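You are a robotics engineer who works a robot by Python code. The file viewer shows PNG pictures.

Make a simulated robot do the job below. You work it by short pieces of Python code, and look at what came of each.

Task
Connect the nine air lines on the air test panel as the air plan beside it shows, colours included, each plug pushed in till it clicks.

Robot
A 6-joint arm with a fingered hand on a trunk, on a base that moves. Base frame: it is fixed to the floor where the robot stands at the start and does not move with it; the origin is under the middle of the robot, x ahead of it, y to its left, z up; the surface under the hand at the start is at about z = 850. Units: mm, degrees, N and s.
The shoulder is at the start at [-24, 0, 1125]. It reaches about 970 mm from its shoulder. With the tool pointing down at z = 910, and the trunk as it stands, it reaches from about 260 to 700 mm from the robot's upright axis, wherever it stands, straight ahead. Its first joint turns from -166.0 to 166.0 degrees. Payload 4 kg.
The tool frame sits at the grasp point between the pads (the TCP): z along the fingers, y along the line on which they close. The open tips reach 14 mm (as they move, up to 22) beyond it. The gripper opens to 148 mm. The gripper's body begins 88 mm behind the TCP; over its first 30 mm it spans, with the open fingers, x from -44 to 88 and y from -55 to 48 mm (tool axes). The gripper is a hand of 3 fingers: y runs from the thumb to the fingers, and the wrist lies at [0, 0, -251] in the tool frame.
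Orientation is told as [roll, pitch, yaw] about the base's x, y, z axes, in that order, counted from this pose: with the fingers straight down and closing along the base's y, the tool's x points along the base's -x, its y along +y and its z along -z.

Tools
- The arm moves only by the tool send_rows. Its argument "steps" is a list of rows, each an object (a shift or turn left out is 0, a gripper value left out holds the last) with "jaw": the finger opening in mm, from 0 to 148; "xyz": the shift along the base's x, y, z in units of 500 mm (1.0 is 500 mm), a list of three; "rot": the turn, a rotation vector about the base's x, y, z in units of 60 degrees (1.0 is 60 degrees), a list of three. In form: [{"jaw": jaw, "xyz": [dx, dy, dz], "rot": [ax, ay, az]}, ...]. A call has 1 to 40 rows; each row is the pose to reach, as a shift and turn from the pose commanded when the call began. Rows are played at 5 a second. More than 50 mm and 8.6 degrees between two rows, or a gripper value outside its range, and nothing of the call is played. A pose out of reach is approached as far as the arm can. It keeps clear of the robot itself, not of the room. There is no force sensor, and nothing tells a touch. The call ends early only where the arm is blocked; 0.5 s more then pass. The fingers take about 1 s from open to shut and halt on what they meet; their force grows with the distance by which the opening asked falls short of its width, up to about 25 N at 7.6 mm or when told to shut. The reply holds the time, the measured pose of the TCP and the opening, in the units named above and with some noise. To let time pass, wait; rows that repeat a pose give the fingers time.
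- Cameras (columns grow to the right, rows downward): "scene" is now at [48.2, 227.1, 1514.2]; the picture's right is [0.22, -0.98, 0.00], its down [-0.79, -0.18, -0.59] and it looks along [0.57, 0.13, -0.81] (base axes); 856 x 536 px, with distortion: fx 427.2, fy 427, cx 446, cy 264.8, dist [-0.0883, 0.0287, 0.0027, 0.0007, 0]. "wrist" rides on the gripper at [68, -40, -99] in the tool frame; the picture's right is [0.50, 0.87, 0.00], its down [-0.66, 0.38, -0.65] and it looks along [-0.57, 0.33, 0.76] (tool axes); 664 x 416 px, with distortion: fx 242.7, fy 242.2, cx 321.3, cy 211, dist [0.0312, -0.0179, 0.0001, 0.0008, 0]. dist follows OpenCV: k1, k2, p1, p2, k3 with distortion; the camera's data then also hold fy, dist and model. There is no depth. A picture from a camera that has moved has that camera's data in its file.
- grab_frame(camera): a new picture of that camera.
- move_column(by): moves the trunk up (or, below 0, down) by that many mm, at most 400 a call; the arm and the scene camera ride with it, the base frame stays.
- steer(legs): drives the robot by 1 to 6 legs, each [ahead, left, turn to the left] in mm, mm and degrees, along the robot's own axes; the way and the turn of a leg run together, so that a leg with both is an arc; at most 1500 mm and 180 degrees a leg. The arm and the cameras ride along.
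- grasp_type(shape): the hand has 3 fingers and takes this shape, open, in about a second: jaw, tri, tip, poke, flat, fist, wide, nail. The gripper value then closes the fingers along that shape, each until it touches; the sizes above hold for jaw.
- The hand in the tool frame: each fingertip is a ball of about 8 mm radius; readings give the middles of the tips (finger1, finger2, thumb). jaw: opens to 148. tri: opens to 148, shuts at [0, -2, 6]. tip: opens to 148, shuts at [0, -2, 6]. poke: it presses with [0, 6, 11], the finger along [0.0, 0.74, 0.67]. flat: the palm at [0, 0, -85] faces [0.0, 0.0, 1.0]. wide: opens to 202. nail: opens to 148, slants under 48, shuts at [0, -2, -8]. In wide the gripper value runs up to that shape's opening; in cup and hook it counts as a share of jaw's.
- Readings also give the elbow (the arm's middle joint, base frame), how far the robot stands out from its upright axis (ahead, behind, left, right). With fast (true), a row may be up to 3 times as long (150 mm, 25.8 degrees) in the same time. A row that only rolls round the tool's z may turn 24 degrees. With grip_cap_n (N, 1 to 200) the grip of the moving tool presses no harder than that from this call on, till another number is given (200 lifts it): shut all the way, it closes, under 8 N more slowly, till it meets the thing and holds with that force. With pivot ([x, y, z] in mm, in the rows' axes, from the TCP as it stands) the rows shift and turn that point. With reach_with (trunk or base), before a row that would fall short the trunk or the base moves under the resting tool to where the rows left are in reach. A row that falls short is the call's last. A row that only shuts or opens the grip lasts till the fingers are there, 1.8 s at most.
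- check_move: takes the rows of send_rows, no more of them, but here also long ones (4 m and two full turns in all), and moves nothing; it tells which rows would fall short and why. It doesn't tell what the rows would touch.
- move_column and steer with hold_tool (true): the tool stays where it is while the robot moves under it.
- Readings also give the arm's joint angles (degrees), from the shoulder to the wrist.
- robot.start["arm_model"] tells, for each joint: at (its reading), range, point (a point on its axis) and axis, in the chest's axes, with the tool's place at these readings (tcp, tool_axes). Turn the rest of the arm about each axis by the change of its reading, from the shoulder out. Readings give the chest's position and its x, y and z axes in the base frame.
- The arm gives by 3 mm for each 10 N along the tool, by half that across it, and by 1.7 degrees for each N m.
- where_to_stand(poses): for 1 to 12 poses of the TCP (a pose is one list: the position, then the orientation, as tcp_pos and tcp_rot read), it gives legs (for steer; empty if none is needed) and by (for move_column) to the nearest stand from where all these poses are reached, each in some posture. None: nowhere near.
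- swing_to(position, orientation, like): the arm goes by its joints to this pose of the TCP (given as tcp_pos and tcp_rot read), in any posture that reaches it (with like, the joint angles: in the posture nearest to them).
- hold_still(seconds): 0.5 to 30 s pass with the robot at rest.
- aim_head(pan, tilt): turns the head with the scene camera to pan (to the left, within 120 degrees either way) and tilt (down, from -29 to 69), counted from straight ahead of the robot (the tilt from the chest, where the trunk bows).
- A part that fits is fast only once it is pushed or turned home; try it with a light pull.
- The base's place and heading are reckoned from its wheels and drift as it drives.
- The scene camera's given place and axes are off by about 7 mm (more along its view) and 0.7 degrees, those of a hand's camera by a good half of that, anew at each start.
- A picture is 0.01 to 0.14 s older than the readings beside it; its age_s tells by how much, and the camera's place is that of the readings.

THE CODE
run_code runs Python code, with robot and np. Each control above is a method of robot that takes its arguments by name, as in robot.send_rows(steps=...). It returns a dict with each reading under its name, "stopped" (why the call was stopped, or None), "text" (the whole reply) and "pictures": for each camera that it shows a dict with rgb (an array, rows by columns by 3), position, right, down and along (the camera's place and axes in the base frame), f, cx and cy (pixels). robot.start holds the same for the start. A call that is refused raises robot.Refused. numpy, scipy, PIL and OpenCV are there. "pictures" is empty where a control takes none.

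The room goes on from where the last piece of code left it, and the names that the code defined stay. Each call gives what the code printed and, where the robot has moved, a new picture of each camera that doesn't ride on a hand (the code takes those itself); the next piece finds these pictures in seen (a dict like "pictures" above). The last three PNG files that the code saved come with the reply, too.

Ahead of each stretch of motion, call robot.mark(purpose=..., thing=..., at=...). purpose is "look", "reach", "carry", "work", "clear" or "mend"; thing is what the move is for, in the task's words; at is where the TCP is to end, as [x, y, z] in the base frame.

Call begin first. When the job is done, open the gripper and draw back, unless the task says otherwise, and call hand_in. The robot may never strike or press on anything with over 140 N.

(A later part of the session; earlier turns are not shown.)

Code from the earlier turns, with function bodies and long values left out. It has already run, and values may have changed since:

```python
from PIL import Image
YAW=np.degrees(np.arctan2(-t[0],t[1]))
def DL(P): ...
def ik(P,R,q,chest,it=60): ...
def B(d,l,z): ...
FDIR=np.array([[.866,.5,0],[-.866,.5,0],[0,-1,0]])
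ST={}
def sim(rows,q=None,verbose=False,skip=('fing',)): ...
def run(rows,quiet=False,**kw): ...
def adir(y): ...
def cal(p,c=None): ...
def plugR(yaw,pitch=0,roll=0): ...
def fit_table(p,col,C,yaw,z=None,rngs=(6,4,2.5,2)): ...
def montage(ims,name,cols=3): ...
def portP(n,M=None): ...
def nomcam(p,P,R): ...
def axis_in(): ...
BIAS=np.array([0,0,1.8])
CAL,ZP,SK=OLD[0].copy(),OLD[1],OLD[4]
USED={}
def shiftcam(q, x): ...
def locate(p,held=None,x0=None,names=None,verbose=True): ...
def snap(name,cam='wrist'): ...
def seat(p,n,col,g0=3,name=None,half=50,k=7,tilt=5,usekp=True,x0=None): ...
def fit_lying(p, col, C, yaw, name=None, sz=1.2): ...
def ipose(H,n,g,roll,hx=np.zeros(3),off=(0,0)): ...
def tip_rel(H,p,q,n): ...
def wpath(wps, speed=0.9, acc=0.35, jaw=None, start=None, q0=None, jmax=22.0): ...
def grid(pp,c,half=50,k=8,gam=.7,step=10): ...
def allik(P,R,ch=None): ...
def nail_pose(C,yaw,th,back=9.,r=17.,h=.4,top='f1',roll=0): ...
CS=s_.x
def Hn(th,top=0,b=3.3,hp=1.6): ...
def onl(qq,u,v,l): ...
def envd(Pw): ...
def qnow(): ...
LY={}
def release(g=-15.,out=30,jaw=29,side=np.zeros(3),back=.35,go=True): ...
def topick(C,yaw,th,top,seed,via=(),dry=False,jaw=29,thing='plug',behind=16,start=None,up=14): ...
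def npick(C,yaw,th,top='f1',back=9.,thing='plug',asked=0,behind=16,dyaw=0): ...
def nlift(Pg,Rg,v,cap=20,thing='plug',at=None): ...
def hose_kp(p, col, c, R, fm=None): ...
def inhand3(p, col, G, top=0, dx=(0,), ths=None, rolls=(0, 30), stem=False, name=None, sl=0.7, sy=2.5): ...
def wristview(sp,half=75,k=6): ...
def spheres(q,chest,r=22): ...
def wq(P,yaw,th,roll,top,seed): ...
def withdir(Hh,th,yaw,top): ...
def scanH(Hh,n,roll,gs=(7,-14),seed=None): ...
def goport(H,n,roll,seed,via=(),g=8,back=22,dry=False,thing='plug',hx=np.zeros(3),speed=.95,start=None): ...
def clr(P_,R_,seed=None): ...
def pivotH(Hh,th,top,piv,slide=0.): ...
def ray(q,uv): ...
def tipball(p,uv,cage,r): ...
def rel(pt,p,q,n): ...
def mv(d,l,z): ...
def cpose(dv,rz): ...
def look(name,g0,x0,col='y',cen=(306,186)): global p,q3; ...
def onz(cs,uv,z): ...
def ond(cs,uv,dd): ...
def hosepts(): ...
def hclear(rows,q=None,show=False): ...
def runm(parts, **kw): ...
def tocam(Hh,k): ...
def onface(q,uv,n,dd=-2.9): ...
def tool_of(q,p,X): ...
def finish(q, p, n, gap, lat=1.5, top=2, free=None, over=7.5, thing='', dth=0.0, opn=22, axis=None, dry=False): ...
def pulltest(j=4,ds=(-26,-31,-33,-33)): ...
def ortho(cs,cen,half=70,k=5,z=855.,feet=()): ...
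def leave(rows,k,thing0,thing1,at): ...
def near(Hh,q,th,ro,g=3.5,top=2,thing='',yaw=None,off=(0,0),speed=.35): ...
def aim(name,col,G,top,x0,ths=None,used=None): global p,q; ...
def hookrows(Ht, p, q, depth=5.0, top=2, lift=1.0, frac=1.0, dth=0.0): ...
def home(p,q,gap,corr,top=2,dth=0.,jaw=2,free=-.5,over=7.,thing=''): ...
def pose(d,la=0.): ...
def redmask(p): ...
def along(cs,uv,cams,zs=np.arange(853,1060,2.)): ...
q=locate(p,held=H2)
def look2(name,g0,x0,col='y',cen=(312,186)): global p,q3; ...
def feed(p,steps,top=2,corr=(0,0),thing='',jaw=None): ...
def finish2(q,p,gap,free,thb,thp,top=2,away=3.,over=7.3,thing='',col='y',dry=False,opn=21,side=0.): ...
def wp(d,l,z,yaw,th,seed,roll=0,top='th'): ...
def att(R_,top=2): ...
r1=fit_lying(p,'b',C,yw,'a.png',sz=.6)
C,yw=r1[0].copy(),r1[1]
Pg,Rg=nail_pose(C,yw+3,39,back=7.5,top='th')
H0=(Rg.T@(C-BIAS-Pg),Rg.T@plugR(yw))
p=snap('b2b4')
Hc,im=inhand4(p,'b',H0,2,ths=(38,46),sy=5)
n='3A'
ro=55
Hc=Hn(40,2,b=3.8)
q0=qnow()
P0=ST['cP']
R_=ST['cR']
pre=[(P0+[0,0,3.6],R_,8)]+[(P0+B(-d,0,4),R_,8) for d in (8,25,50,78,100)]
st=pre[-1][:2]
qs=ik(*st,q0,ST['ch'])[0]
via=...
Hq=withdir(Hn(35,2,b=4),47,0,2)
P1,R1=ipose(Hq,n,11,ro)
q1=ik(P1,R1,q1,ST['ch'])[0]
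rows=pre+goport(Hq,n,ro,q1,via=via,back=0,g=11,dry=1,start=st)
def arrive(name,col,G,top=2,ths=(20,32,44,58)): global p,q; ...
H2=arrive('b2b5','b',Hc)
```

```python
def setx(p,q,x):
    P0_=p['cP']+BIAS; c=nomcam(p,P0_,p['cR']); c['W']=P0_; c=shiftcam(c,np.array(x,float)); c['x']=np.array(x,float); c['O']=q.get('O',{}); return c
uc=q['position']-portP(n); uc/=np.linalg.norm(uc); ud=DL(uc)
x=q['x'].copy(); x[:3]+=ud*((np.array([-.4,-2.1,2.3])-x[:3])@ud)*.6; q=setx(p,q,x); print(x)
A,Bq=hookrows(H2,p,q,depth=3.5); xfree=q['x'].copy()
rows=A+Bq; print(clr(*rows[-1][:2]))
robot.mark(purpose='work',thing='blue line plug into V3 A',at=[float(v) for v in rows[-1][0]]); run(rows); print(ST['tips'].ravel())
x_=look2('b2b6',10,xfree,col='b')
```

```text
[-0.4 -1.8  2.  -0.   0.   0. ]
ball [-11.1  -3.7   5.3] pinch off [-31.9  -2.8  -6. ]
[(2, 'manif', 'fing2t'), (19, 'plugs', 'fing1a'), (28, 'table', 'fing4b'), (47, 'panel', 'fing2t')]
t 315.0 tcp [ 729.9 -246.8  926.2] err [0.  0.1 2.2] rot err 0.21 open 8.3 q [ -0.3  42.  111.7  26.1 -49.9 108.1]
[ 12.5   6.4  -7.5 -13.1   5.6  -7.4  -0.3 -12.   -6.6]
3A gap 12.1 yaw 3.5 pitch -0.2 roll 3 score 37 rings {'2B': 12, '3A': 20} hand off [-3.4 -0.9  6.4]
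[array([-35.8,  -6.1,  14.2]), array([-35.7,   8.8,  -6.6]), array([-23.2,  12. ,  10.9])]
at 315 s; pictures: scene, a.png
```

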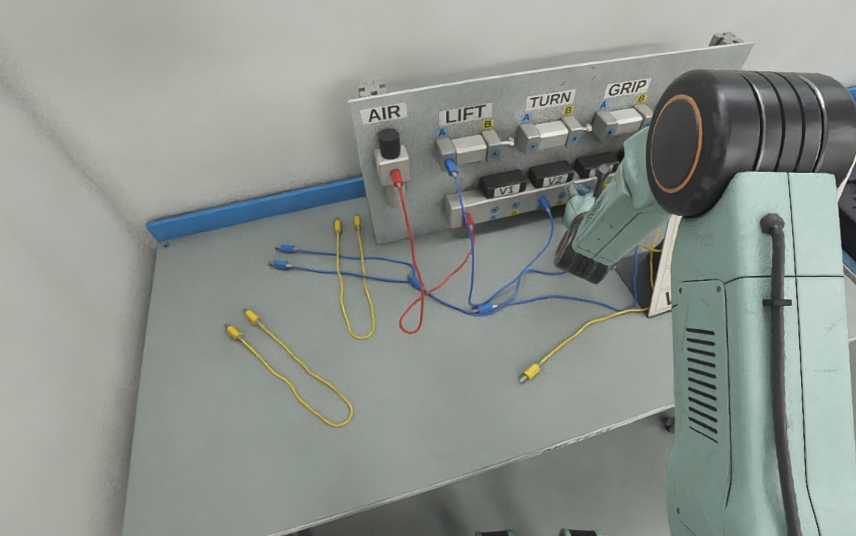

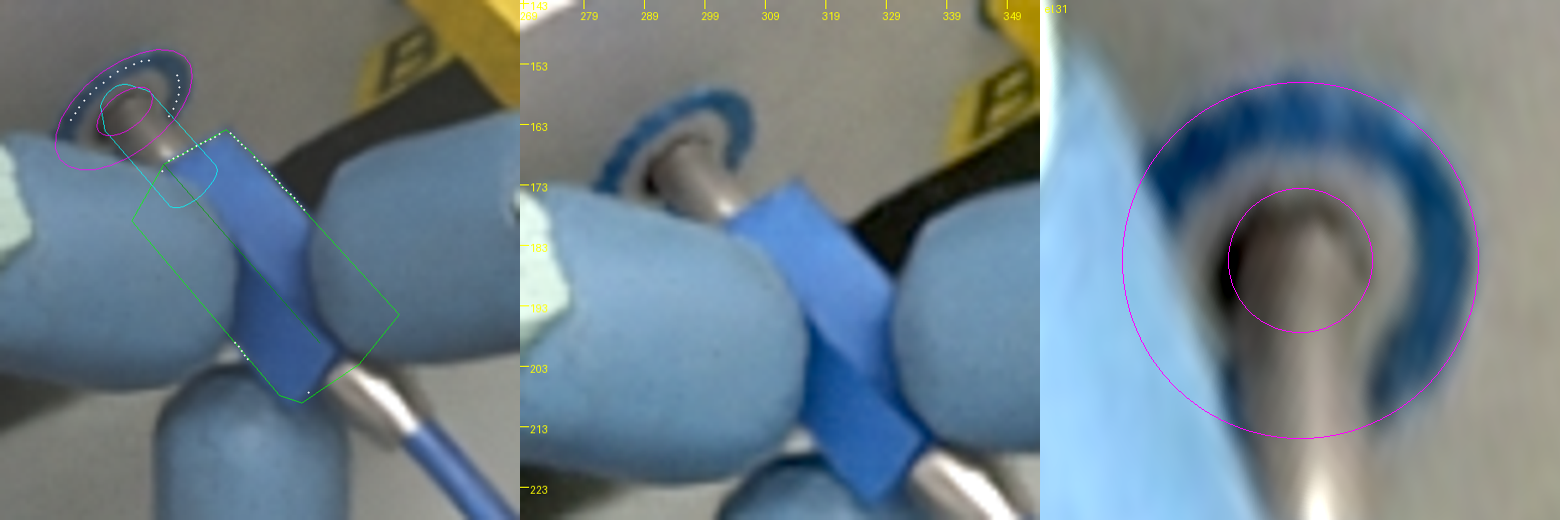

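```python
if 'locate0' not in globals(): locate0=locate
PRI=[None]
def locate(p,held=None,x0=None,names=None,verbose=True):
    c=locate0(p,held=held,x0=x0,names=names,verbose=verbose)
    if PRI[0] is None: return c
    e_=DL(p['P']-p['cP']); pri=np.array(PRI[0][:3],float); pri[0]+=min(0,e_[0]+1.)*.9+max(0,e_[0]-.3)
    if c is None: return setx(p,{},np.r_[pri,0,0,0])
    good=sum(len(v)>=25 for v in c['O'].values())
    if good>=2: return c
    nm=max(c['O'],key=lambda k:len(c['O'][k])); ud=DL(c['position']-portP(nm)); ud/=np.linalg.norm(ud)
    x=c['x'].copy(); x[:3]+=ud*((pri-x[:3])@ud)*.85; return setx(p,c,x)
PRI[0]=xfree
x_,im,q3=seat(p,n,'b',g0=11,x0=np.r_[xfree[:3],0,0,0],tilt=6); print([rel(t,p,q3,n).round(1) for t in p['tips']])
def tighten_feed(gap,to=6.,dth=4.,corr=(0,0),thing='',jaw=4):
    D=gap-to+1.5; run([(ST['cP'],ST['cR'],jaw)],quiet=True,grip_cap_n=200)
    feed(p,[(D/3,dth*.4),(D*2/3,dth*.8),(D,dth)],corr=corr,thing=thing)
uu=DL(ST['cR']@FDIR[2]); uu=uu[1:]/np.linalg.norm(uu[1:])
corr=np.clip(np.radians(x_[1:3])*33*.6,-1.5,1.5)+uu*1.; print(corr)
tighten_feed(x_[0],dth=5,corr=corr,thing='blue line plug into V3 A')
x_=look2('b2b7',6,xfree-[1,0,0,0,0,0],col='b')
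```

```text
3A gap 10.1 yaw 6.3 pitch 6.7 roll 3 score 36 rings {'2B': 12, '3A': 20} hand off [-1.  -2.3  2.7]
[array([-33.4,  -7.4,  10.5]), array([-33.3,   7.5, -10.3]), array([-20.8,  10.7,   7.2])]
[2.3 2.1]
[(0, 'manif', 'fing2t'), (18, 'plugs', 'fing2a'), (28, 'table', 'fing4b'), (45, 'panel', 'fing2t')]
t 317.2 tcp [ 733.6 -244.4  928.6] err [-2.  -0.5  2.1] rot err 0.22 open 6.1 q [  1.2  42.6 112.8  18.2 -53.1 113.4]
[ 13.6   6.   -7.5 -13.3   5.5  -6.6   0.   -7.6 -10.1]
3A gap 5.4 yaw 0.8 pitch 4.2 roll 7 score 33 rings {'2B': 12, '3A': 25} hand off [-2.3 -2.1  1.6]
[array([-29. ,  -5.2,  12.4]), array([-28.1,  10. ,  -9.7]), array([-22.8,  12.6,   8.3])]
at 317 s; pictures: scene, a.png
```

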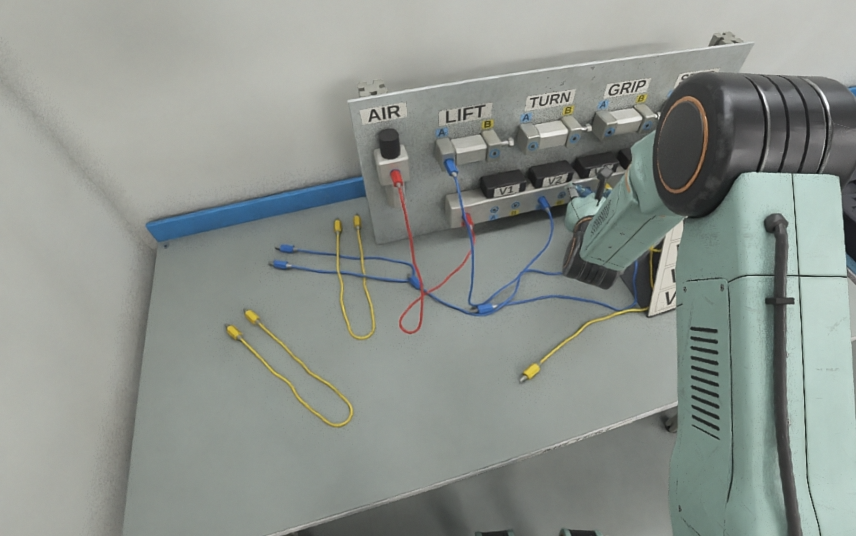

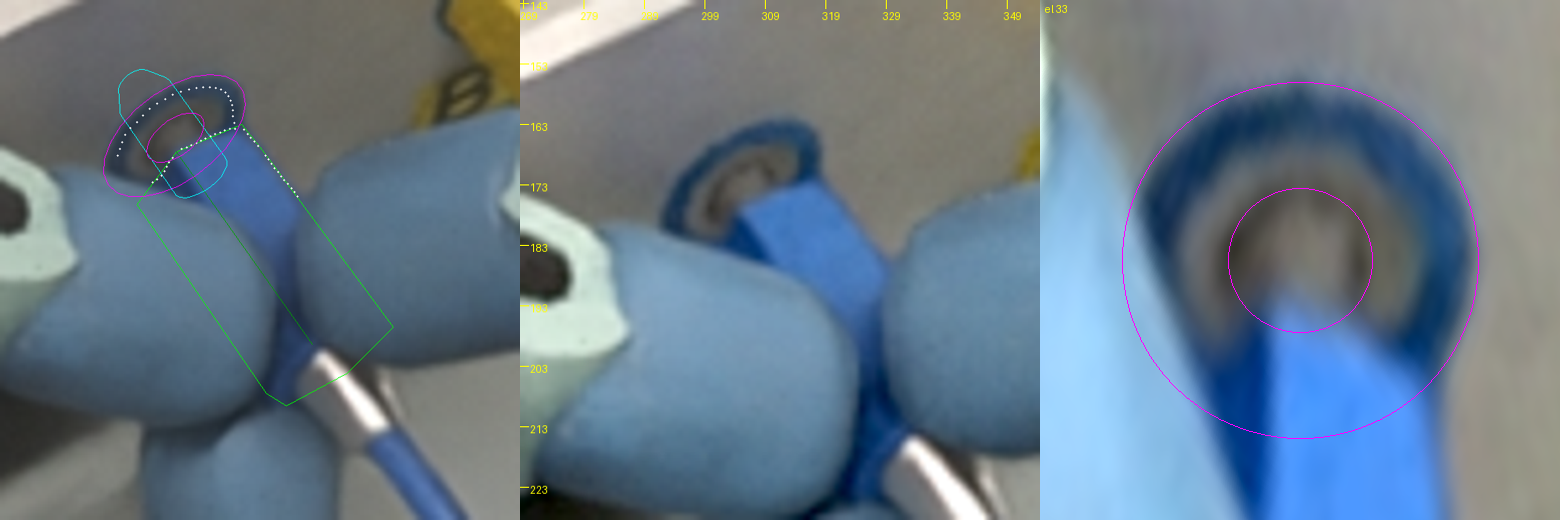

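```python
home(p,q3,5.4,(.3,1.),dth=4,jaw=2,free=-.6,over=6.5,thing='blue line plug into V3 A')
x_=look2('b2b8',1,xfree-[4,0,0,0,0,0],col='b')
```

```text
[(0, 'manif', 'fing2t'), (18, 'plugs', 'fing2a'), (29, 'table', 'fing4b')] [(-1, 'manif', 'fing2t'), (17, 'plugs', 'fing2a'), (28, 'table', 'fing4b')]
t 318.6 tcp [ 741.  -242.   928.6] err [-4.7  1.2  0.7] rot err 0.42 open 6.7 q [  2.6  43.8 112.   12.1 -54.7 116.5]
[ 13.6   6.   -7.5 -12.2   7.4  -6.5   0.2  -1.2 -14.1]
3A gap 7.0 yaw -5.8 pitch -8.7 roll -4 score 7 rings {'2B': 12} hand off [-7.1 -0.3 -0.6]
[array([-23.7,  -3.2,  11.2]), array([-23.6,  10.1, -11. ]), array([-25.1,  12.4,   5.7])]
at 319 s; pictures: scene, a.png
```

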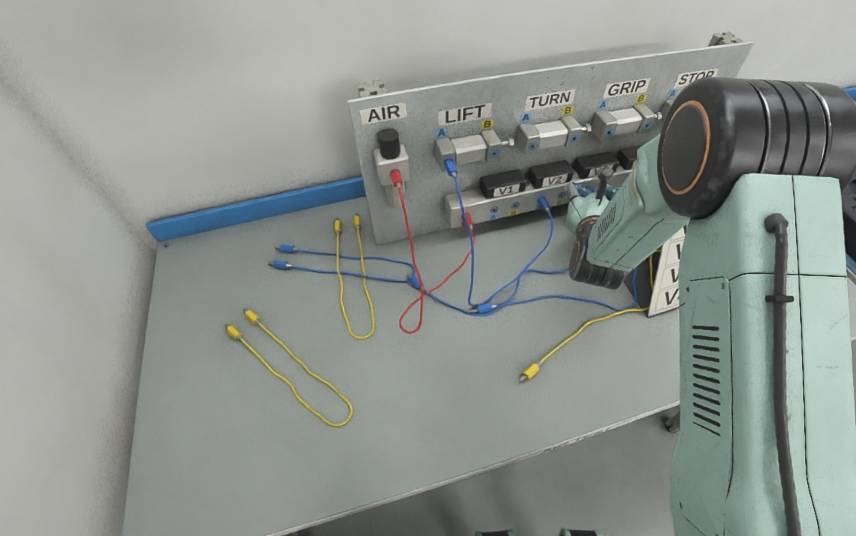

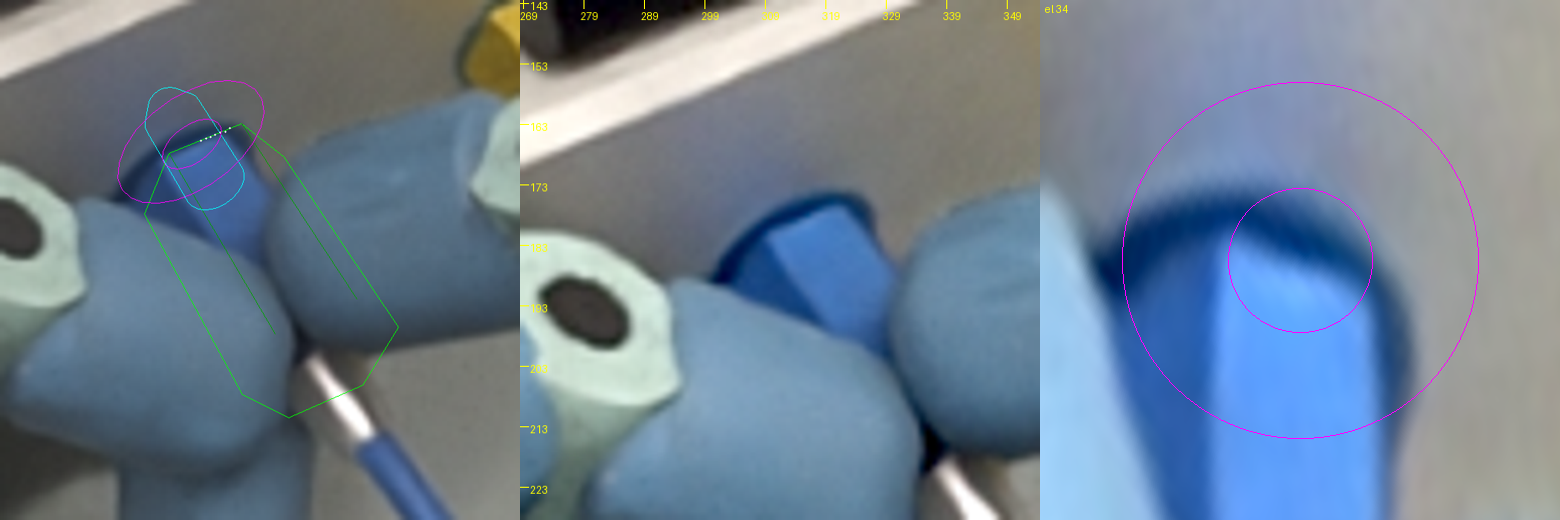

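```python
pulltest(j=2,ds=(-25.5,-28.5,-30,-30))
p2=snap('b2b9'); montage([grid(p,(316,190),half=35,k=9),grid(p2,(316,190),half=35,k=9)],'a.png',2)
s=snap('s216','scene'); cs=cal(s,CS); ortho(cs,(620,20),half=200,k=3).save('s.png')
```

```text
t 319.6 tcp [ 739.7 -242.3  927.9] err [ 1.9  0.8 -0. ] rot err 0.41 open 5.2 q [  2.8  43.6 112.7  11.3 -55.5 117. ]
[ 12.4   5.9  -5.8 -12.9   5.8  -5.8  -0.4  -3.4 -13.5]
at 320 s; pictures: scene, a.png, s.png
```

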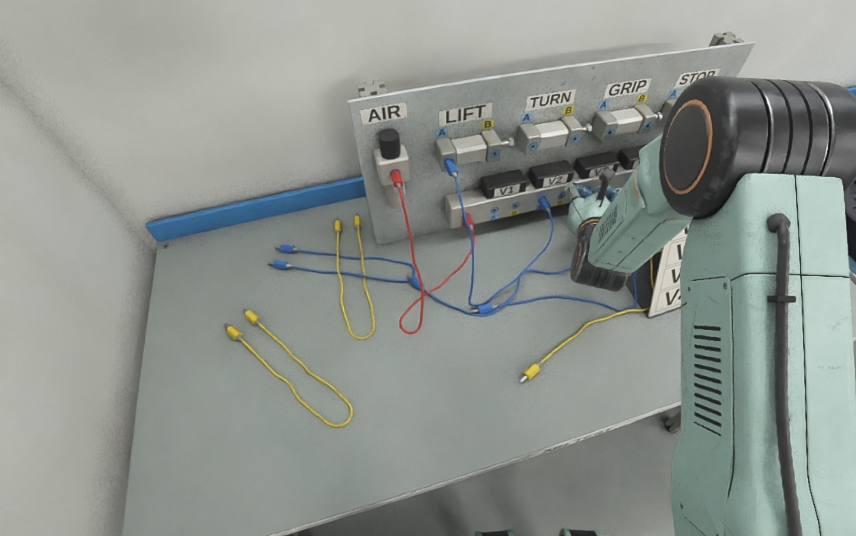

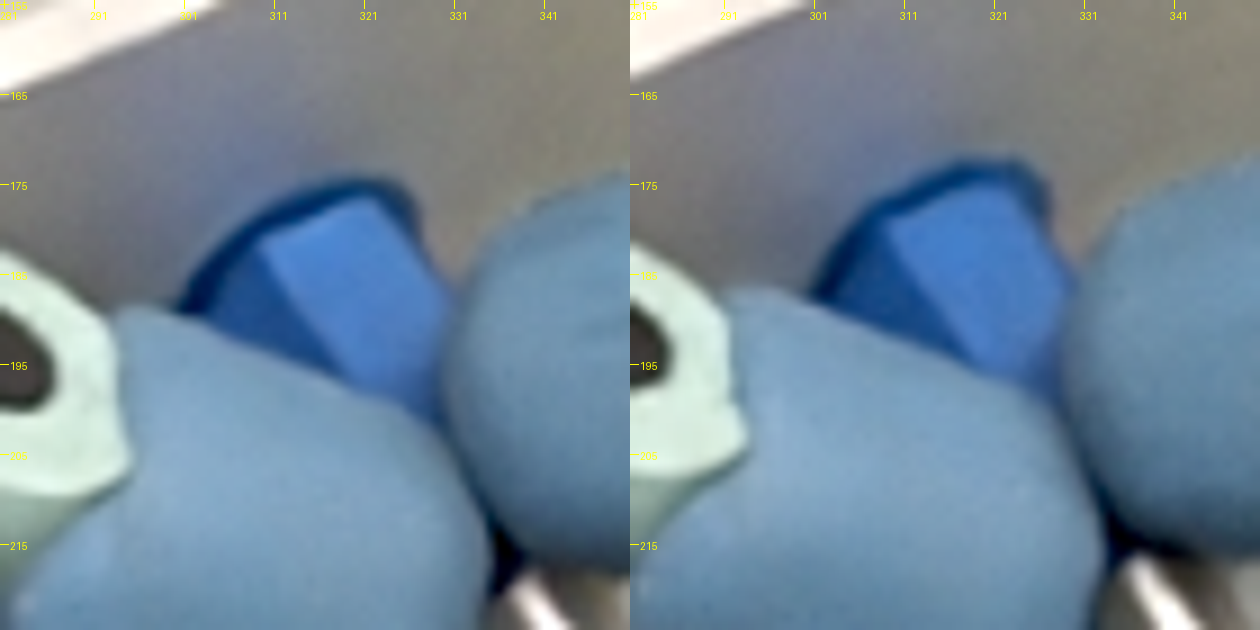

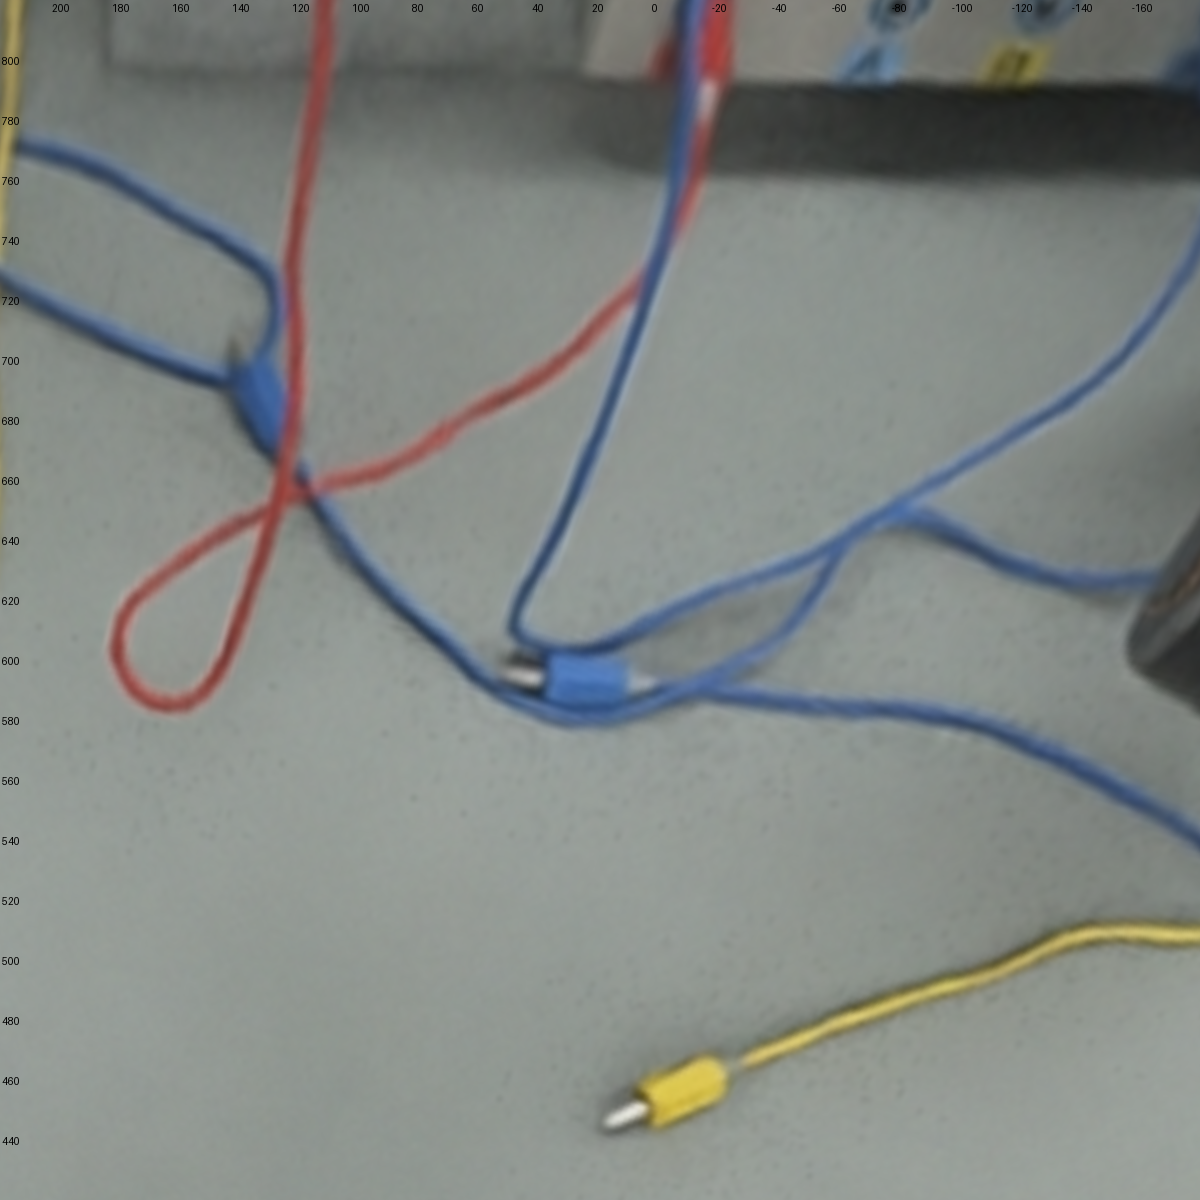

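```python
USED['3A']=1.; PRI[0]=None
r_=fit_table(cs,'b',B(682,133,ZP),YAW+28); print(DL(r_[0]),r_[1]-YAW,r_[3]); LY['B2a']=(r_[0],r_[1])
r_=fit_table(cs,'b',B(592,22,ZP),YAW+84); print(DL(r_[0]),r_[1]-YAW,r_[3]); LY['B3a']=(r_[0],r_[1])
grid(s,(420,285),half=30,k=14).save('s.png')
C,yw=LY['B2a']
Pg,Rg=nail_pose(C,YAW+21,39,back=8,top='th'); Pa=Pg-adir(YAW+21)*8+[0,0,17]; qa=ik(Pa,Rg,[-28,33,120,10,-20,160],ST['ch'])[0]; print(qa,allik(Pg,Rg))
P0=ST['cP']; R0_=ST['cR']; u=R0_@FDIR[2]; u-=axis_in()*(u@axis_in()); u/=np.linalg.norm(u)
rel_rows=[(P0+u*2-axis_in()*1.,R0_,14),(P0+u*7-axis_in()*4,R0_,22),(P0+u*18-axis_in()*14,R0_,26)]
vv=[(B(665,-180,978),[0,0,0,10,-38,128]),(B(590,-75,990),[0,0,0,12,-10,140]),(B(545,30,960),[0,0,0,12,-2,148]),(B(545,84,905),[0,0,0,8,-20,156]),(B(600,103,882),[0,0,0,qa[3]+3,-27,qa[5]-3]),(Pa,qa)]
rows=rel_rows+wpath(vv,jaw=28,start=rel_rows[-1][:2],speed=.95,acc=.35); rows[-1]=(Pa,Rg,28)
sim(rows,skip=('fing0','fing1','fing2'),verbose=True); hclear(rows[:-4]); hclear(rows[-4:],qa)
for r in rows[-8:]: print(DL(r[0]).round(),att(r[1]))
```

```text
[682.  132.1 859.9] 21.444053309366467 0.8869818754599728
[589.7  26.2 859.9] 58.03449262340526 1.3297855871836466
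[-23.2  34.1 120.1 -20.1 -20.1 172. ] [array([-23.3,  37. , 118. , 160.5,  21. ,   4.9])]
0 [ 736.7 -241.5  929. ] [  2.8  43.5 113.1  11.1 -55.8 117.3] 0.0 0 (8, 'manif', 'fing3t')
1 [ 733.8 -237.3  931.9] [  2.5  42.9 114.1  11.5 -56.1 117.3] 0.0 1 (10, 'manif', 'fing3t')
2 [ 723.9 -228.2  938.2] [  1.8  41.3 116.8  12.2 -57.3 117.2] 0.0 3 (21, 'manif', 'fing3t')
3 [ 714.2 -222.2  946.7] [  1.9  38.1 119.3  11.6 -54.3 119.1] 0.0 3 (34, 'manif', 'fing3t')
4 [ 694.4 -207.4  962.7] [  1.8  32.  123.6  10.6 -47.9 122.8] 0.0 6 (56, 'cyl', 'fing4t')
5 [ 667.9 -182.9  977.2] [  1.   24.7 128.2  10.  -39.  127.5] 0.0 9 (52, 'sign', 'fing5a')
6 [ 643.6 -155.6  983.1] [ -0.3  19.  131.3  10.4 -29.8 131.5] 0.0 9 (53, 'sign', 'fing4a')
7 [ 620.3 -124.1  987.3] [ -2.2  13.9 133.3  11.2 -20.3 135.1] 0.0 10 (69, 'sign', 'fing4a')
8 [596.4 -86.5 989.8] [ -4.9   9.6 135.2  12.  -11.7 138.9] 0.0 9 (101, 'sign', 'fing4a')
9 [574.4 -46.7 987. ] [ -8.4   6.8 137.5  12.1  -6.9 142.2] 0.0 5 (127, 'plugs', 'fing4t')
10 [554.7  -7.1 976. ] [-12.5   6.2 139.1  12.4  -3.5 144.6] 0.0 4 (121, 'table', 'fing3b')
11 [545.   33.3 958.1] [-17.3   8.3 139.2  12.5  -2.1 147.8] 0.0 5 (107, 'table', 'fing3b')
12 [545.   66.3 926.9] [-22.2  14.  141.   10.5 -11.8 152.3] 0.0 10 (75, 'table', 'fing3b')
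13 [552.7  91.1 895.5] [-24.1  21.3 141.6   1.5 -23.2 160.2] 0.0 11 (41, 'table', 'fing3b')
14 [587.9  99.5 884.4] [-21.   26.3 136.7 -14.8 -26.7 167.7] 0.0 16 (27, 'table', 'fing3b')
15 [630.7 113.8 877.6] [-21.5  30.4 129.3 -19.1 -25.5 170.9] 0.0 7 (19, 'table', 'fing3b')
16 [662.3 125.  875.1] [-22.6  32.9 123.2 -20.  -22.1 171.9] 0.0 6 (16, 'table', 'fing3b')
17 [678.1 130.6 874.4] [-23.2  34.1 120.1 -20.1 -20.1 172. ] 47.0 3 (15, 'table', 'fing3b')
rows 18 end q [-23.2  34.1 120.1 -20.1 -20.1 172. ] max dq 16 max err 47.0 clear (8, 'manif', 'fing3t', 0)
hoses {'LA': (53, 'fing1a', 13), 'AIR': (35, 'fing2t', 13), '2A': (41, 'fing4t', 1)}
hoses {'LA': (0, 'cam', 2), 'AIR': (-7, 'fing5a', 3), '2A': (96, 'fing4a', 1)}
[555.  -7. 976.] lean 31 head 15 roll -11
[545.  33. 958.] lean 27 head 18 roll -7
[545.  66. 927.] lean 29 head 19 roll -7
[553.  91. 896.] lean 33 head 22 roll -7
[588.  99. 884.] lean 37 head 28 roll -7
[631. 114. 878.] lean 39 head 30 roll -7
[662. 125. 875.] lean 39 head 31 roll -8
[678. 131. 874.] lean 39 head 21 roll 0
at 320 s; pictures: s.png
```

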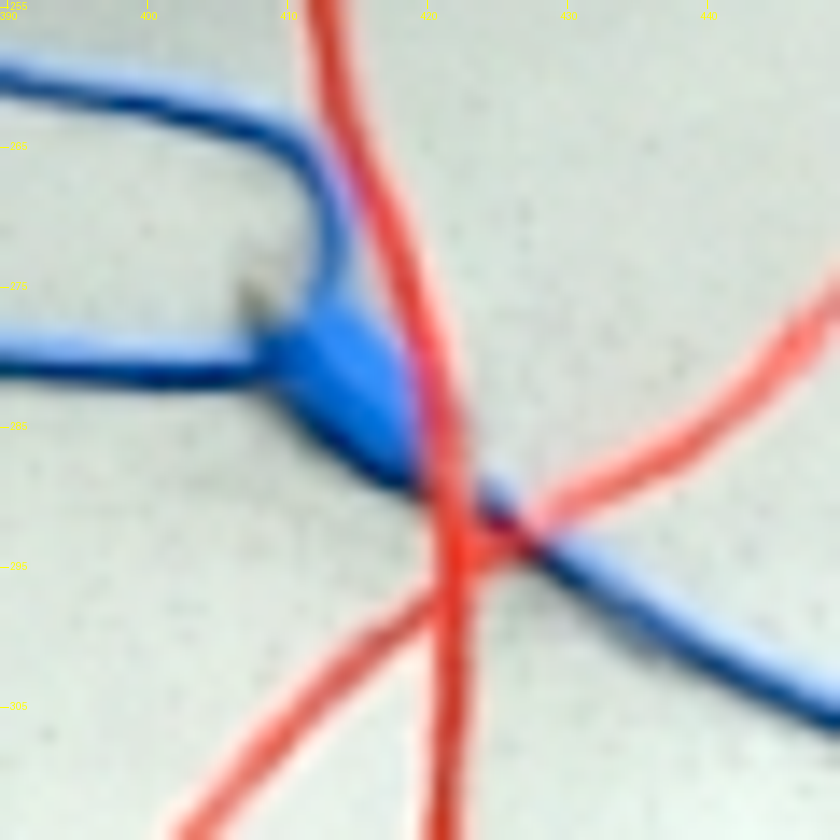

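```python
C,yw=LY['B2a'][0],YAW+27
Pg,Rg=nail_pose(C,yw,39,back=8,top='f1'); Pa=Pg-adir(yw)*8+[0,0,17]; qa,e=ik(Pa,Rg,[-22,33,120,-35,-24,80],ST['ch']); print(qa,e)
vv=[(B(665,-180,978),[0,0,0,8,-38,108]),(B(590,-75,990),[0,0,0,2,-12,88]),(B(548,28,960),[0,0,0,-10,-5,76]),(B(548,78,905),[0,0,0,-22,-22,76]),(B(600,94,882),[0,0,0,qa[3]+6,-29,qa[5]-3]),(Pa,qa)]
rows=rel_rows+wpath(vv,jaw=28,start=rel_rows[-1][:2],speed=.95,acc=.35); rows[-1]=(Pa,Rg,28)
sim(rows,skip=('fing0','fing1','fing2'),verbose=True); hclear(rows[:-4]); hclear(rows[-4:],qa)
for r in rows[-9:]: print(DL(r[0]).round(),att(r[1],0))
```

```text
[-21.   34.3 119.  -36.7 -20.5  74.9] 0.04848230240883419
0 [ 736.7 -241.5  929. ] [  2.8  43.5 113.1  11.1 -55.8 117.3] 0.0 0 (8, 'manif', 'fing3t')
1 [ 733.8 -237.3  931.9] [  2.5  42.9 114.1  11.5 -56.1 117.3] 0.0 1 (10, 'manif', 'fing3t')
2 [ 723.9 -228.2  938.2] [  1.8  41.3 116.8  12.2 -57.3 117.2] 0.0 3 (21, 'manif', 'fing3t')
3 [ 714.  -222.1  946.9] [  1.9  38.1 119.3  11.5 -54.1 116. ] 0.0 3 (34, 'manif', 'fing3t')
4 [ 695.1 -207.9  962.2] [  1.9  32.2 123.5  10.2 -48.  113.3] 0.0 6 (55, 'plugs', 'fing3t')
5 [ 671.7 -186.8  975.8] [  1.6  25.7 127.7   8.5 -40.3 109.3] 0.0 8 (58, 'sign', 'fing5a')
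6 [ 651.6 -165.3  981.3] [  0.9  20.9 130.6   7.  -33.3 105.1] 0.0 7 (63, 'sign', 'fing5a')
7 [ 634.1 -143.6  984.9] [ -0.1  17.  132.5   5.9 -26.7 100.6] 0.0 7 (73, 'sign', 'fing4a')
8 [ 618.1 -121.3  987.6] [ -1.4  13.6 134.1   4.8 -20.7  96.2] 0.0 6 (89, 'sign', 'fing4a')
9 [603.3 -98.4 989.3] [ -3.1  10.8 135.4   3.5 -15.6  91.8] 0.0 5 (110, 'sign', 'fing4a')
10 [589.6 -74.2 990. ] [ -5.1   8.6 136.8   1.9 -11.9  87.9] 0.0 4 (125, 'table', 'fing3b')
11 [577.1 -50.5 987.7] [ -7.3   7.1 138.2  -0.2  -9.6  84.4] 0.0 3 (126, 'table', 'fing3b')
12 [565.9 -28.3 982.6] [ -9.5   6.4 139.3  -2.5  -7.7  81.3] 0.0 3 (124, 'table', 'fing3b')
13 [556.3  -6.4 975.4] [-11.9   6.4 140.1  -5.1  -6.2  78.5] 0.0 3 (120, 'table', 'fing3b')
14 [549.3  16.2 965.9] [-14.6   7.3 140.3  -8.1  -5.2  76.4] 0.0 3 (114, 'table', 'fing3b')
15 [548.   42.5 949. ] [-17.3  10.1 140.2 -12.6  -7.   75.9] 0.0 4 (98, 'table', 'fing3b')
16 [548.   67.4 919.5] [-18.2  15.9 141.8 -18.6 -16.9  76. ] 0.0 10 (66, 'table', 'fing3b')
17 [557.1  83.9 895.4] [-17.4  22.  140.9 -25.1 -25.1  75. ] 0.0 8 (40, 'table', 'fing3b')
18 [593.   91.9 883.4] [-16.5  27.3 135.5 -29.9 -28.8  72. ] 0.0 5 (27, 'table', 'fing3b')
19 [634.1 108.1 877. ] [-17.8  31.2 128.2 -34.  -27.4  72.3] 0.0 7 (21, 'table', 'fing3b')
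20 [663.7 122.6 874.7] [-19.7  33.4 122.2 -36.  -23.4  73.7] 0.0 6 (20, 'table', 'fing3b')
21 [678.3 130.2 874.4] [-21.   34.3 119.  -36.6 -20.5  74.8] 0.0 3 (21, 'table', 'fing3t')
rows 22 end q [-21.   34.3 119.  -36.6 -20.5  74.8] max dq 10 max err 0.0 clear (8, 'manif', 'fing3t', 0)
hoses {'LA': (47, 'fing1b', 17), 'AIR': (38, 'fing2a', 17), '2A': (41, 'fing4t', 1)}
hoses {'LA': (-5, 'fing3b', 1), 'AIR': (-6, 'fing5t', 3), '2A': (86, 'fing4b', 1)}
[556.  -6. 975.] lean 32 head -16 roll 9
[549.  16. 966.] lean 30 head -9 roll 7
[548.  42. 949.] lean 29 head -2 roll 5
[548.  67. 920.] lean 32 head 5 roll 6
[557.  84. 895.] lean 35 head 13 roll 6
[593.  92. 883.] lean 39 head 20 roll 5
[634. 108. 877.] lean 40 head 24 roll 2
[664. 123. 875.] lean 40 head 27 roll 1
[678. 130. 874.] lean 39 head 27 roll 0
at 320 s; pictures: none, as the robot has not moved
```

```python
leave(rows,3,'blue line plug at V3 A','free plug of the V3 A line',Pg)
p=snap('b2a1'); r_=fit_lying(p,'b',C,yw,'a.png',sz=.6); Image.fromarray(p['rgb']).resize((1328,832),Image.BICUBIC).save('w.png')
```

```text
t 325.0 tcp [676.7 130.5 875.9] err [-1.6  0.3  1.5] rot err 0.18 open 26.9 q [-21.1  33.8 119.2 -36.9 -20.4  75.4]
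plug [680.6 129.2 859.8] yaw 28.7 edges 77 31 True rms 0.27
at 325 s; pictures: scene, a.png, w.png
```

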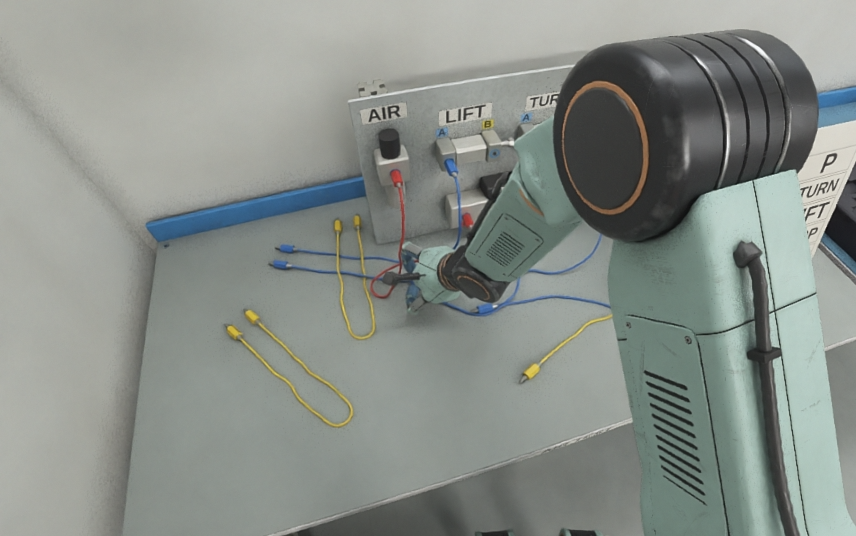

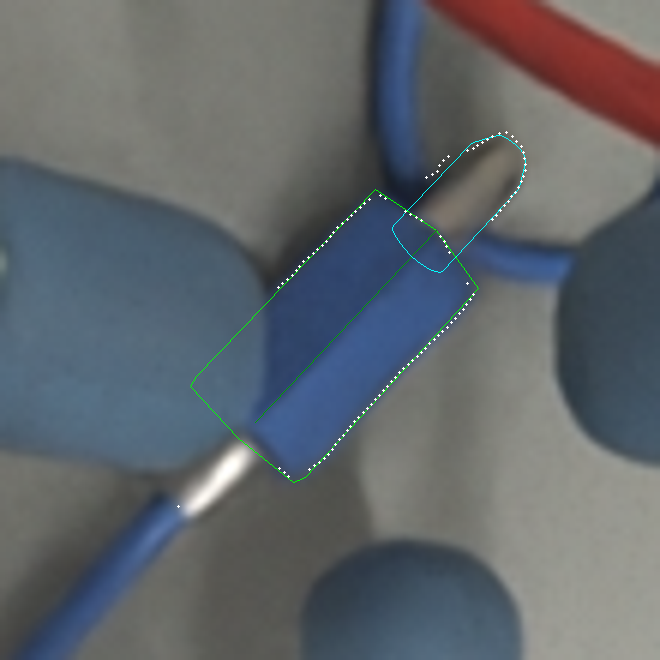

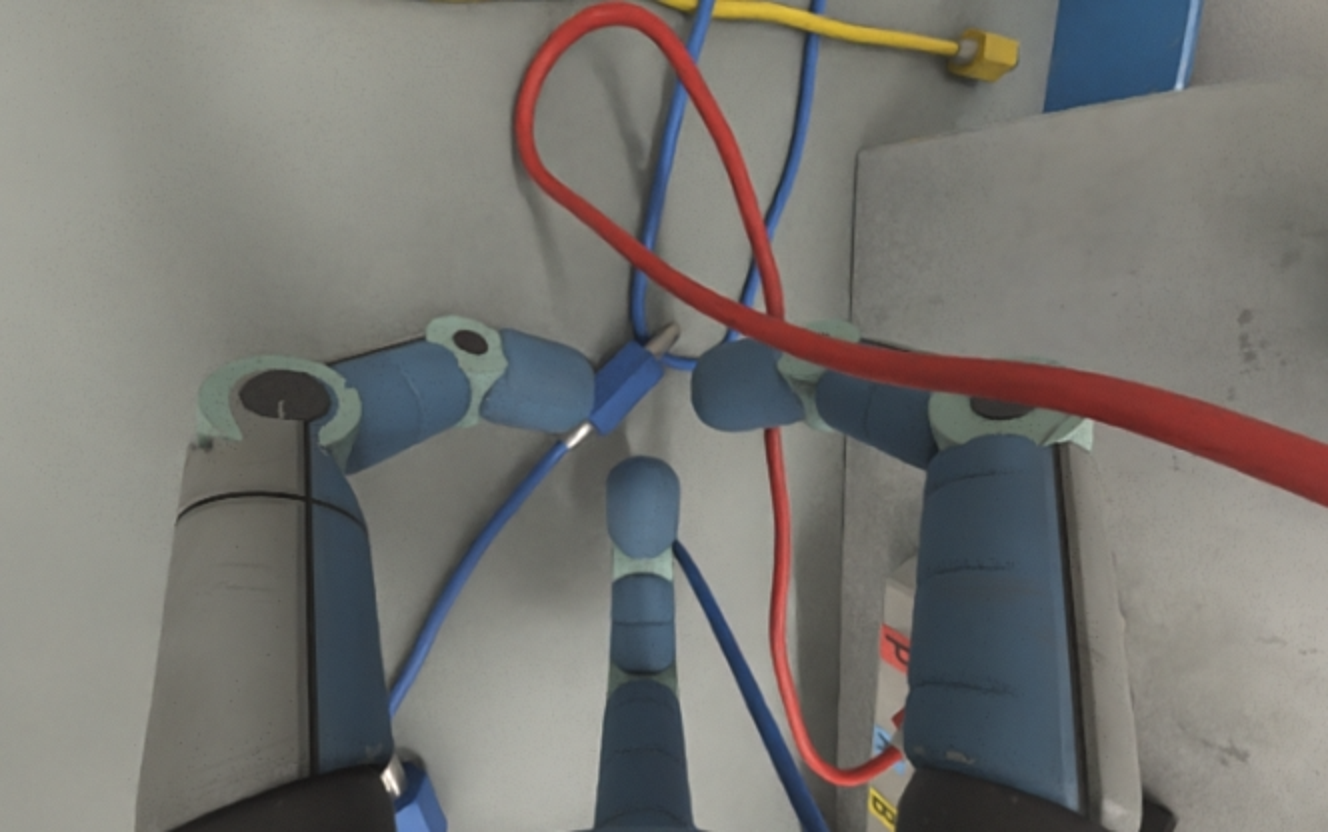

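```python
C,yw=r_[0].copy(),r_[1]; C[2]=ZP
Pg,Rg,H0=npick(C,yw,39,'f1',back=7.3,thing='free plug of the V3 A line',asked=8,behind=2,dyaw=-.5)
p=snap('b2a2'); Hc,im=inhand4(p,'b',H0,0,ths=(38,46),dx=(0,3),sy=5)
montage([im,grid(p,(322,190),half=50,k=7)],'a.png',2); Image.fromarray(p['rgb']).resize((1328,832),Image.BICUBIC).save('w.png')
```

```text
t 326.9 tcp [682.8 134.1 858.4] err [-1.8  2.8  2.6] rot err 0.18 open 12.7 q [-20.6  36.9 117.1 -38.6 -21.5  75.4]
closed [  7.5   3.7 -12.2 -11.4   8.9  -8.9   0.5 -15.4  -9.2]
fit c [-1.1  0.4 -3.3] yaw 3.4 th 45.8 tip [17.5  2.  15.8] tips [  0.2  -0.7  13.   -7.8 -13.4   0.   -7.7  13.6   0.5] score [20, 20, 20, 20]
at 327 s; pictures: scene, a.png, w.png
```

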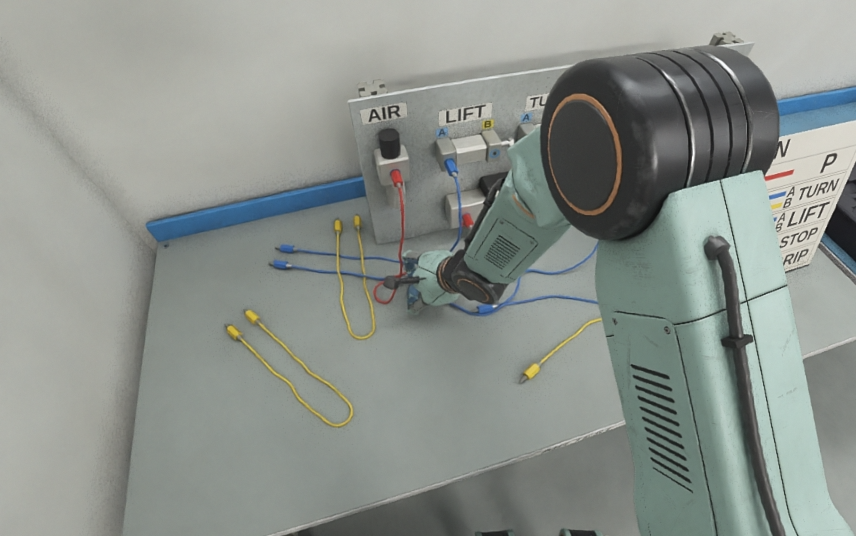

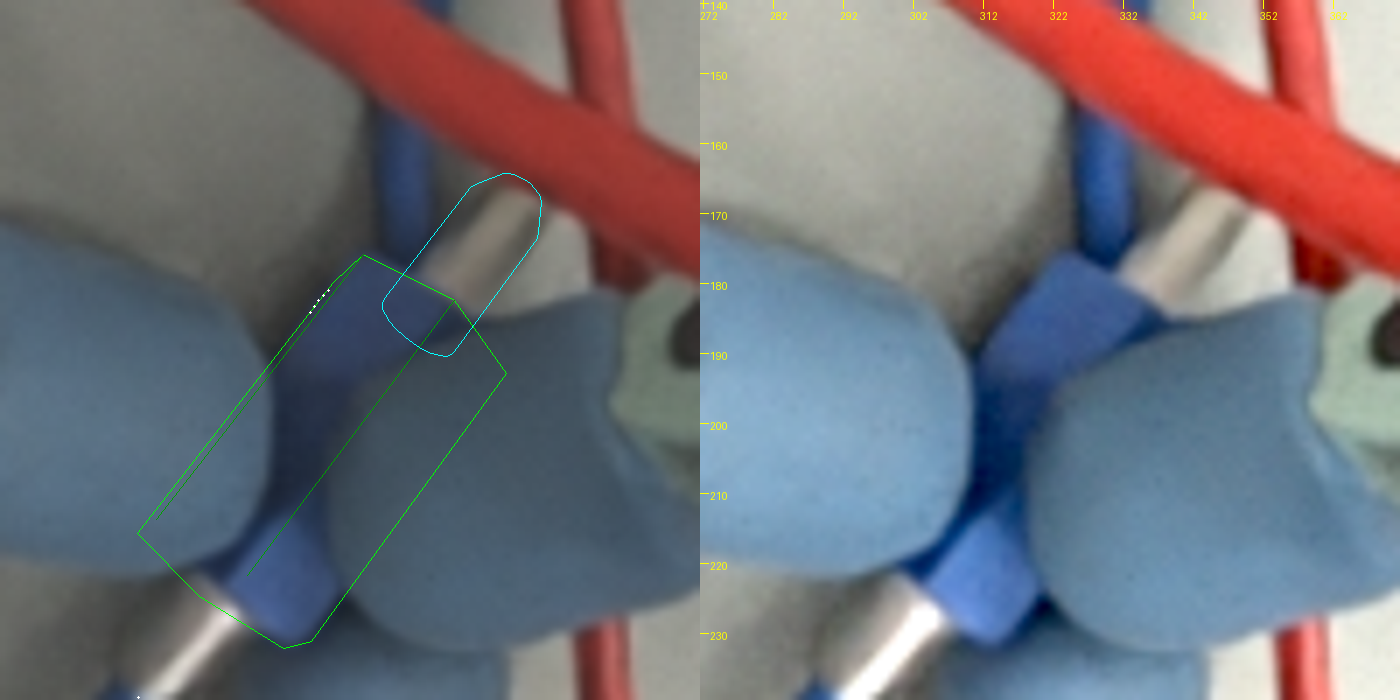

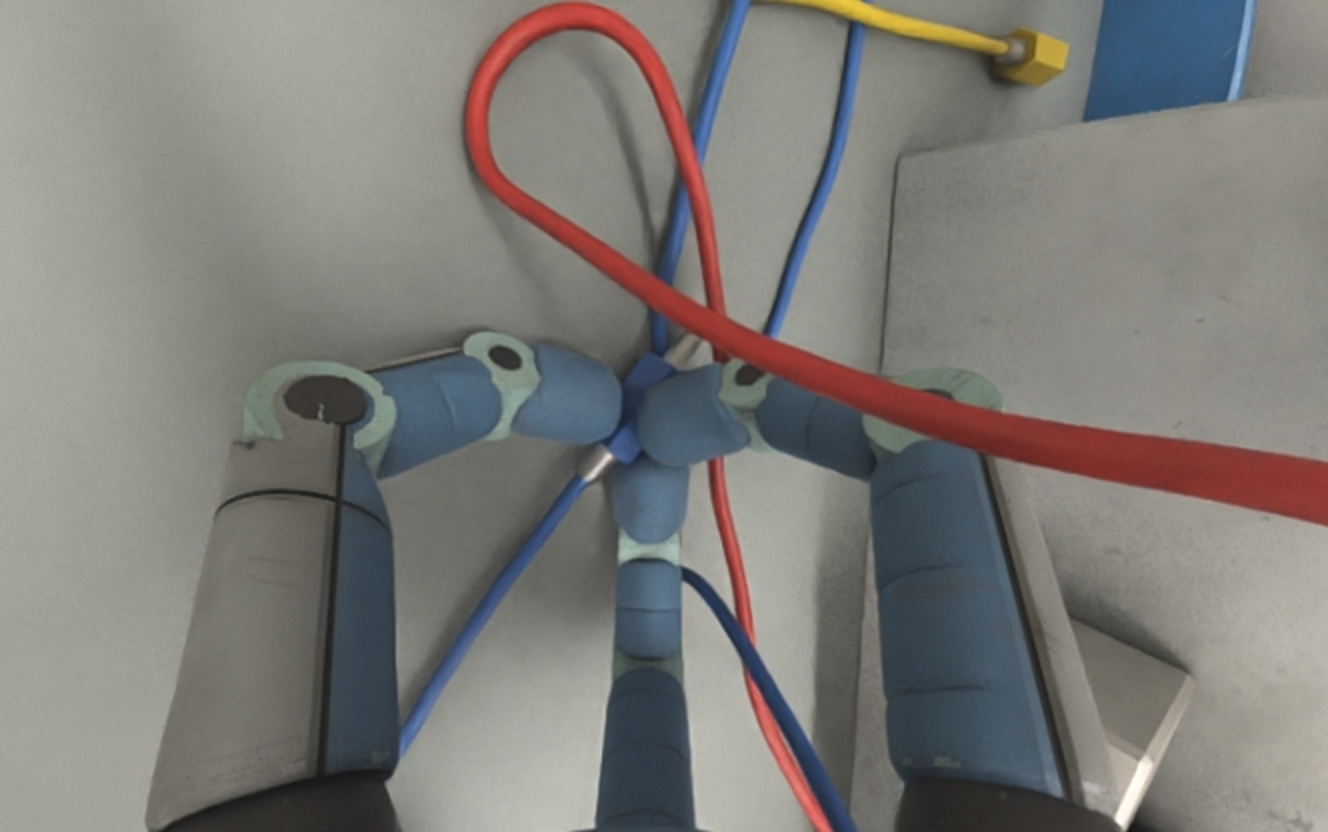

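```python
n='SA'; ro=2; Hq=withdir(Hn(36,0,b=4.5),38,0,0)
q0=qnow(); P0=ST['cP']; st=(P0+[0,0,4],ST['cR'])
P1,R1=ipose(Hq,n,11,ro); q1=ik(P1,R1,[27,39,67,42,45,-7],ST['ch'])[0]; print(DL(P1),q1)
via=[(P0+B(-14,-7,16),q0),(B(600,96,886),[0,0,0,-30,-28,72]),(B(552,78,910),[0,0,0,-20,-19,68]),(B(550,20,975),[0,0,0,-2,2,46]),(B(628,-105,1075),[0,0,0,26,23,10]),(B(706,-240,1125),[0,0,0,38,31,-3]),(B(714,-345,1118),[0,0,0,41,40,-6]),(P1+B(2,6,20),q1)]
ST['jaw']=11.3
rows=goport(Hq,n,ro,q1,via=via,back=0,g=11,dry=2,start=st); hclear([(a,b,12) for a,b,_ in rows[5:]],[-17,16,140,-18,-17,68])
for r in rows[3:14]: print(DL(r[0]).round(),att(r[1],0))
```

```text
[ 716.2 -405.3 1065.1] [27.3 37.3 69.7 41.5 42.8 -8.5]
0 [673.2 125.6 870.5] [-20.1  34.4 119.7 -38.4 -21.5  75. ] 0.0 3 (11, 'table', 'fing1t')
1 [643.3 112.9 878.2] [-18.7  31.2 125.9 -35.7 -24.3  73.8] 0.0 6 (18, 'table', 'fing2b')
2 [601.6  96.6 885.6] [-17.1  27.3 134.2 -30.2 -28.   72.1] 0.0 8 (25, 'table', 'fing2b')
3 [560.6  84.6 900.7] [-18.2  20.8 140.3 -23.5 -22.8  69.7] 0.0 7 (42, 'table', 'fing1b')
4 [550.7  59.  933. ] [-18.7  13.1 140.4 -13.2 -11.   61.3] 0.0 12 (76, 'table', 'fing1t')
5 [550.   28.4 966.6] [-16.4   7.2 138.1 -12.8  -0.3  57.5] 0.1 11 (109, 'table', 'fing1t')
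6 [556.5  -3.7 997.7] [-12.3   3.5 134.9   4.3   7.5  37.9] 0.0 20 (131, 'plugs', 'fing4a')
7 [ 575.8  -34.2 1025.1] [ -7.7   2.5 129.7  12.3  13.4  27.5] 0.0 10 (124, 'plugs', 'fing4a')
8 [ 599.3  -64.6 1049.4] [ -3.3   3.2 123.9  19.1  18.3  18.5] 0.0 9 (122, 'cyl', 'fing4a')
9 [ 623.   -97.  1070.7] [  1.1   4.9 118.1  24.9  22.2  11.3] 0.0 7 (92, 'sign', 'fing4b')
10 [ 645.9 -131.7 1089. ] [  5.    7.1 112.4  29.3  25.    6.3] 0.0 6 (60, 'sign', 'fing4b')
11 [ 670.7 -165.8 1105.9] [  8.1   9.9 106.4  32.9  26.9   2.4] 0.0 6 (32, 'sign', 'fing5b')
12 [ 693.5 -202.7 1119.5] [ 11.2  13.2 100.1  35.9  28.8  -0.8] 0.0 6 (33, 'sign', 'fing5b')
13 [ 706.7 -245.4 1125. ] [14.9 17.  94.1 38.2 31.4 -3.2] 0.0 6 (41, 'sign', 'hand-92')
14 [ 710.6 -290.6 1123.3] [19.  21.3 87.8 39.8 35.4 -4.6] 0.0 6 (41, 'sign', 'hand-92')
15 [ 713.3 -335.8 1119.2] [22.8 26.  80.8 40.9 39.4 -5.7] 0.0 7 (39, 'sign', 'hand-101')
16 [ 716.8 -378.3 1104.7] [25.7 31.6 74.  41.4 41.9 -7.6] 0.0 7 (30, 'sign', 'hand-110')
17 [ 718.1 -401.2 1081.1] [27.  35.8 70.2 41.5 42.8 -8.5] 0.0 4 (18, 'sign', 'hand-120')
18 [ 716.2 -405.3 1065.1] [27.3 37.3 69.7 41.5 42.8 -8.5] 0.0 2 (12, 'cyl', 'fing2a')
rows 19 end q [27.3 37.3 69.7 41.5 42.8 -8.5] max dq 20 max err 0.1 clear (11, 'table', 'fing1t', 0)
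hoses {'LA': (82, 'fing2a', 0), 'AIR': (98, 'fing1a', 0), '2A': (145, 'fing1b', 0)}
[561.  85. 901.] lean 35 head 16 roll 3
[551.  59. 933.] lean 30 head 13 roll -1
[550.  28. 967.] lean 28 head 13 roll -5
[556.  -4. 998.] lean 27 head 11 roll -6
[ 576.  -34. 1025.] lean 27 head 10 roll -6
[ 599.  -65. 1049.] lean 29 head 10 roll -5
[ 623.  -97. 1071.] lean 30 head 9 roll -5
[ 646. -132. 1089.] lean 33 head 7 roll -5
[ 671. -166. 1106.] lean 35 head 6 roll -5
[ 693. -203. 1120.] lean 38 head 4 roll -5
[ 707. -245. 1125.] lean 39 head 3 roll -5
at 327 s; pictures: none, as the robot has not moved
```

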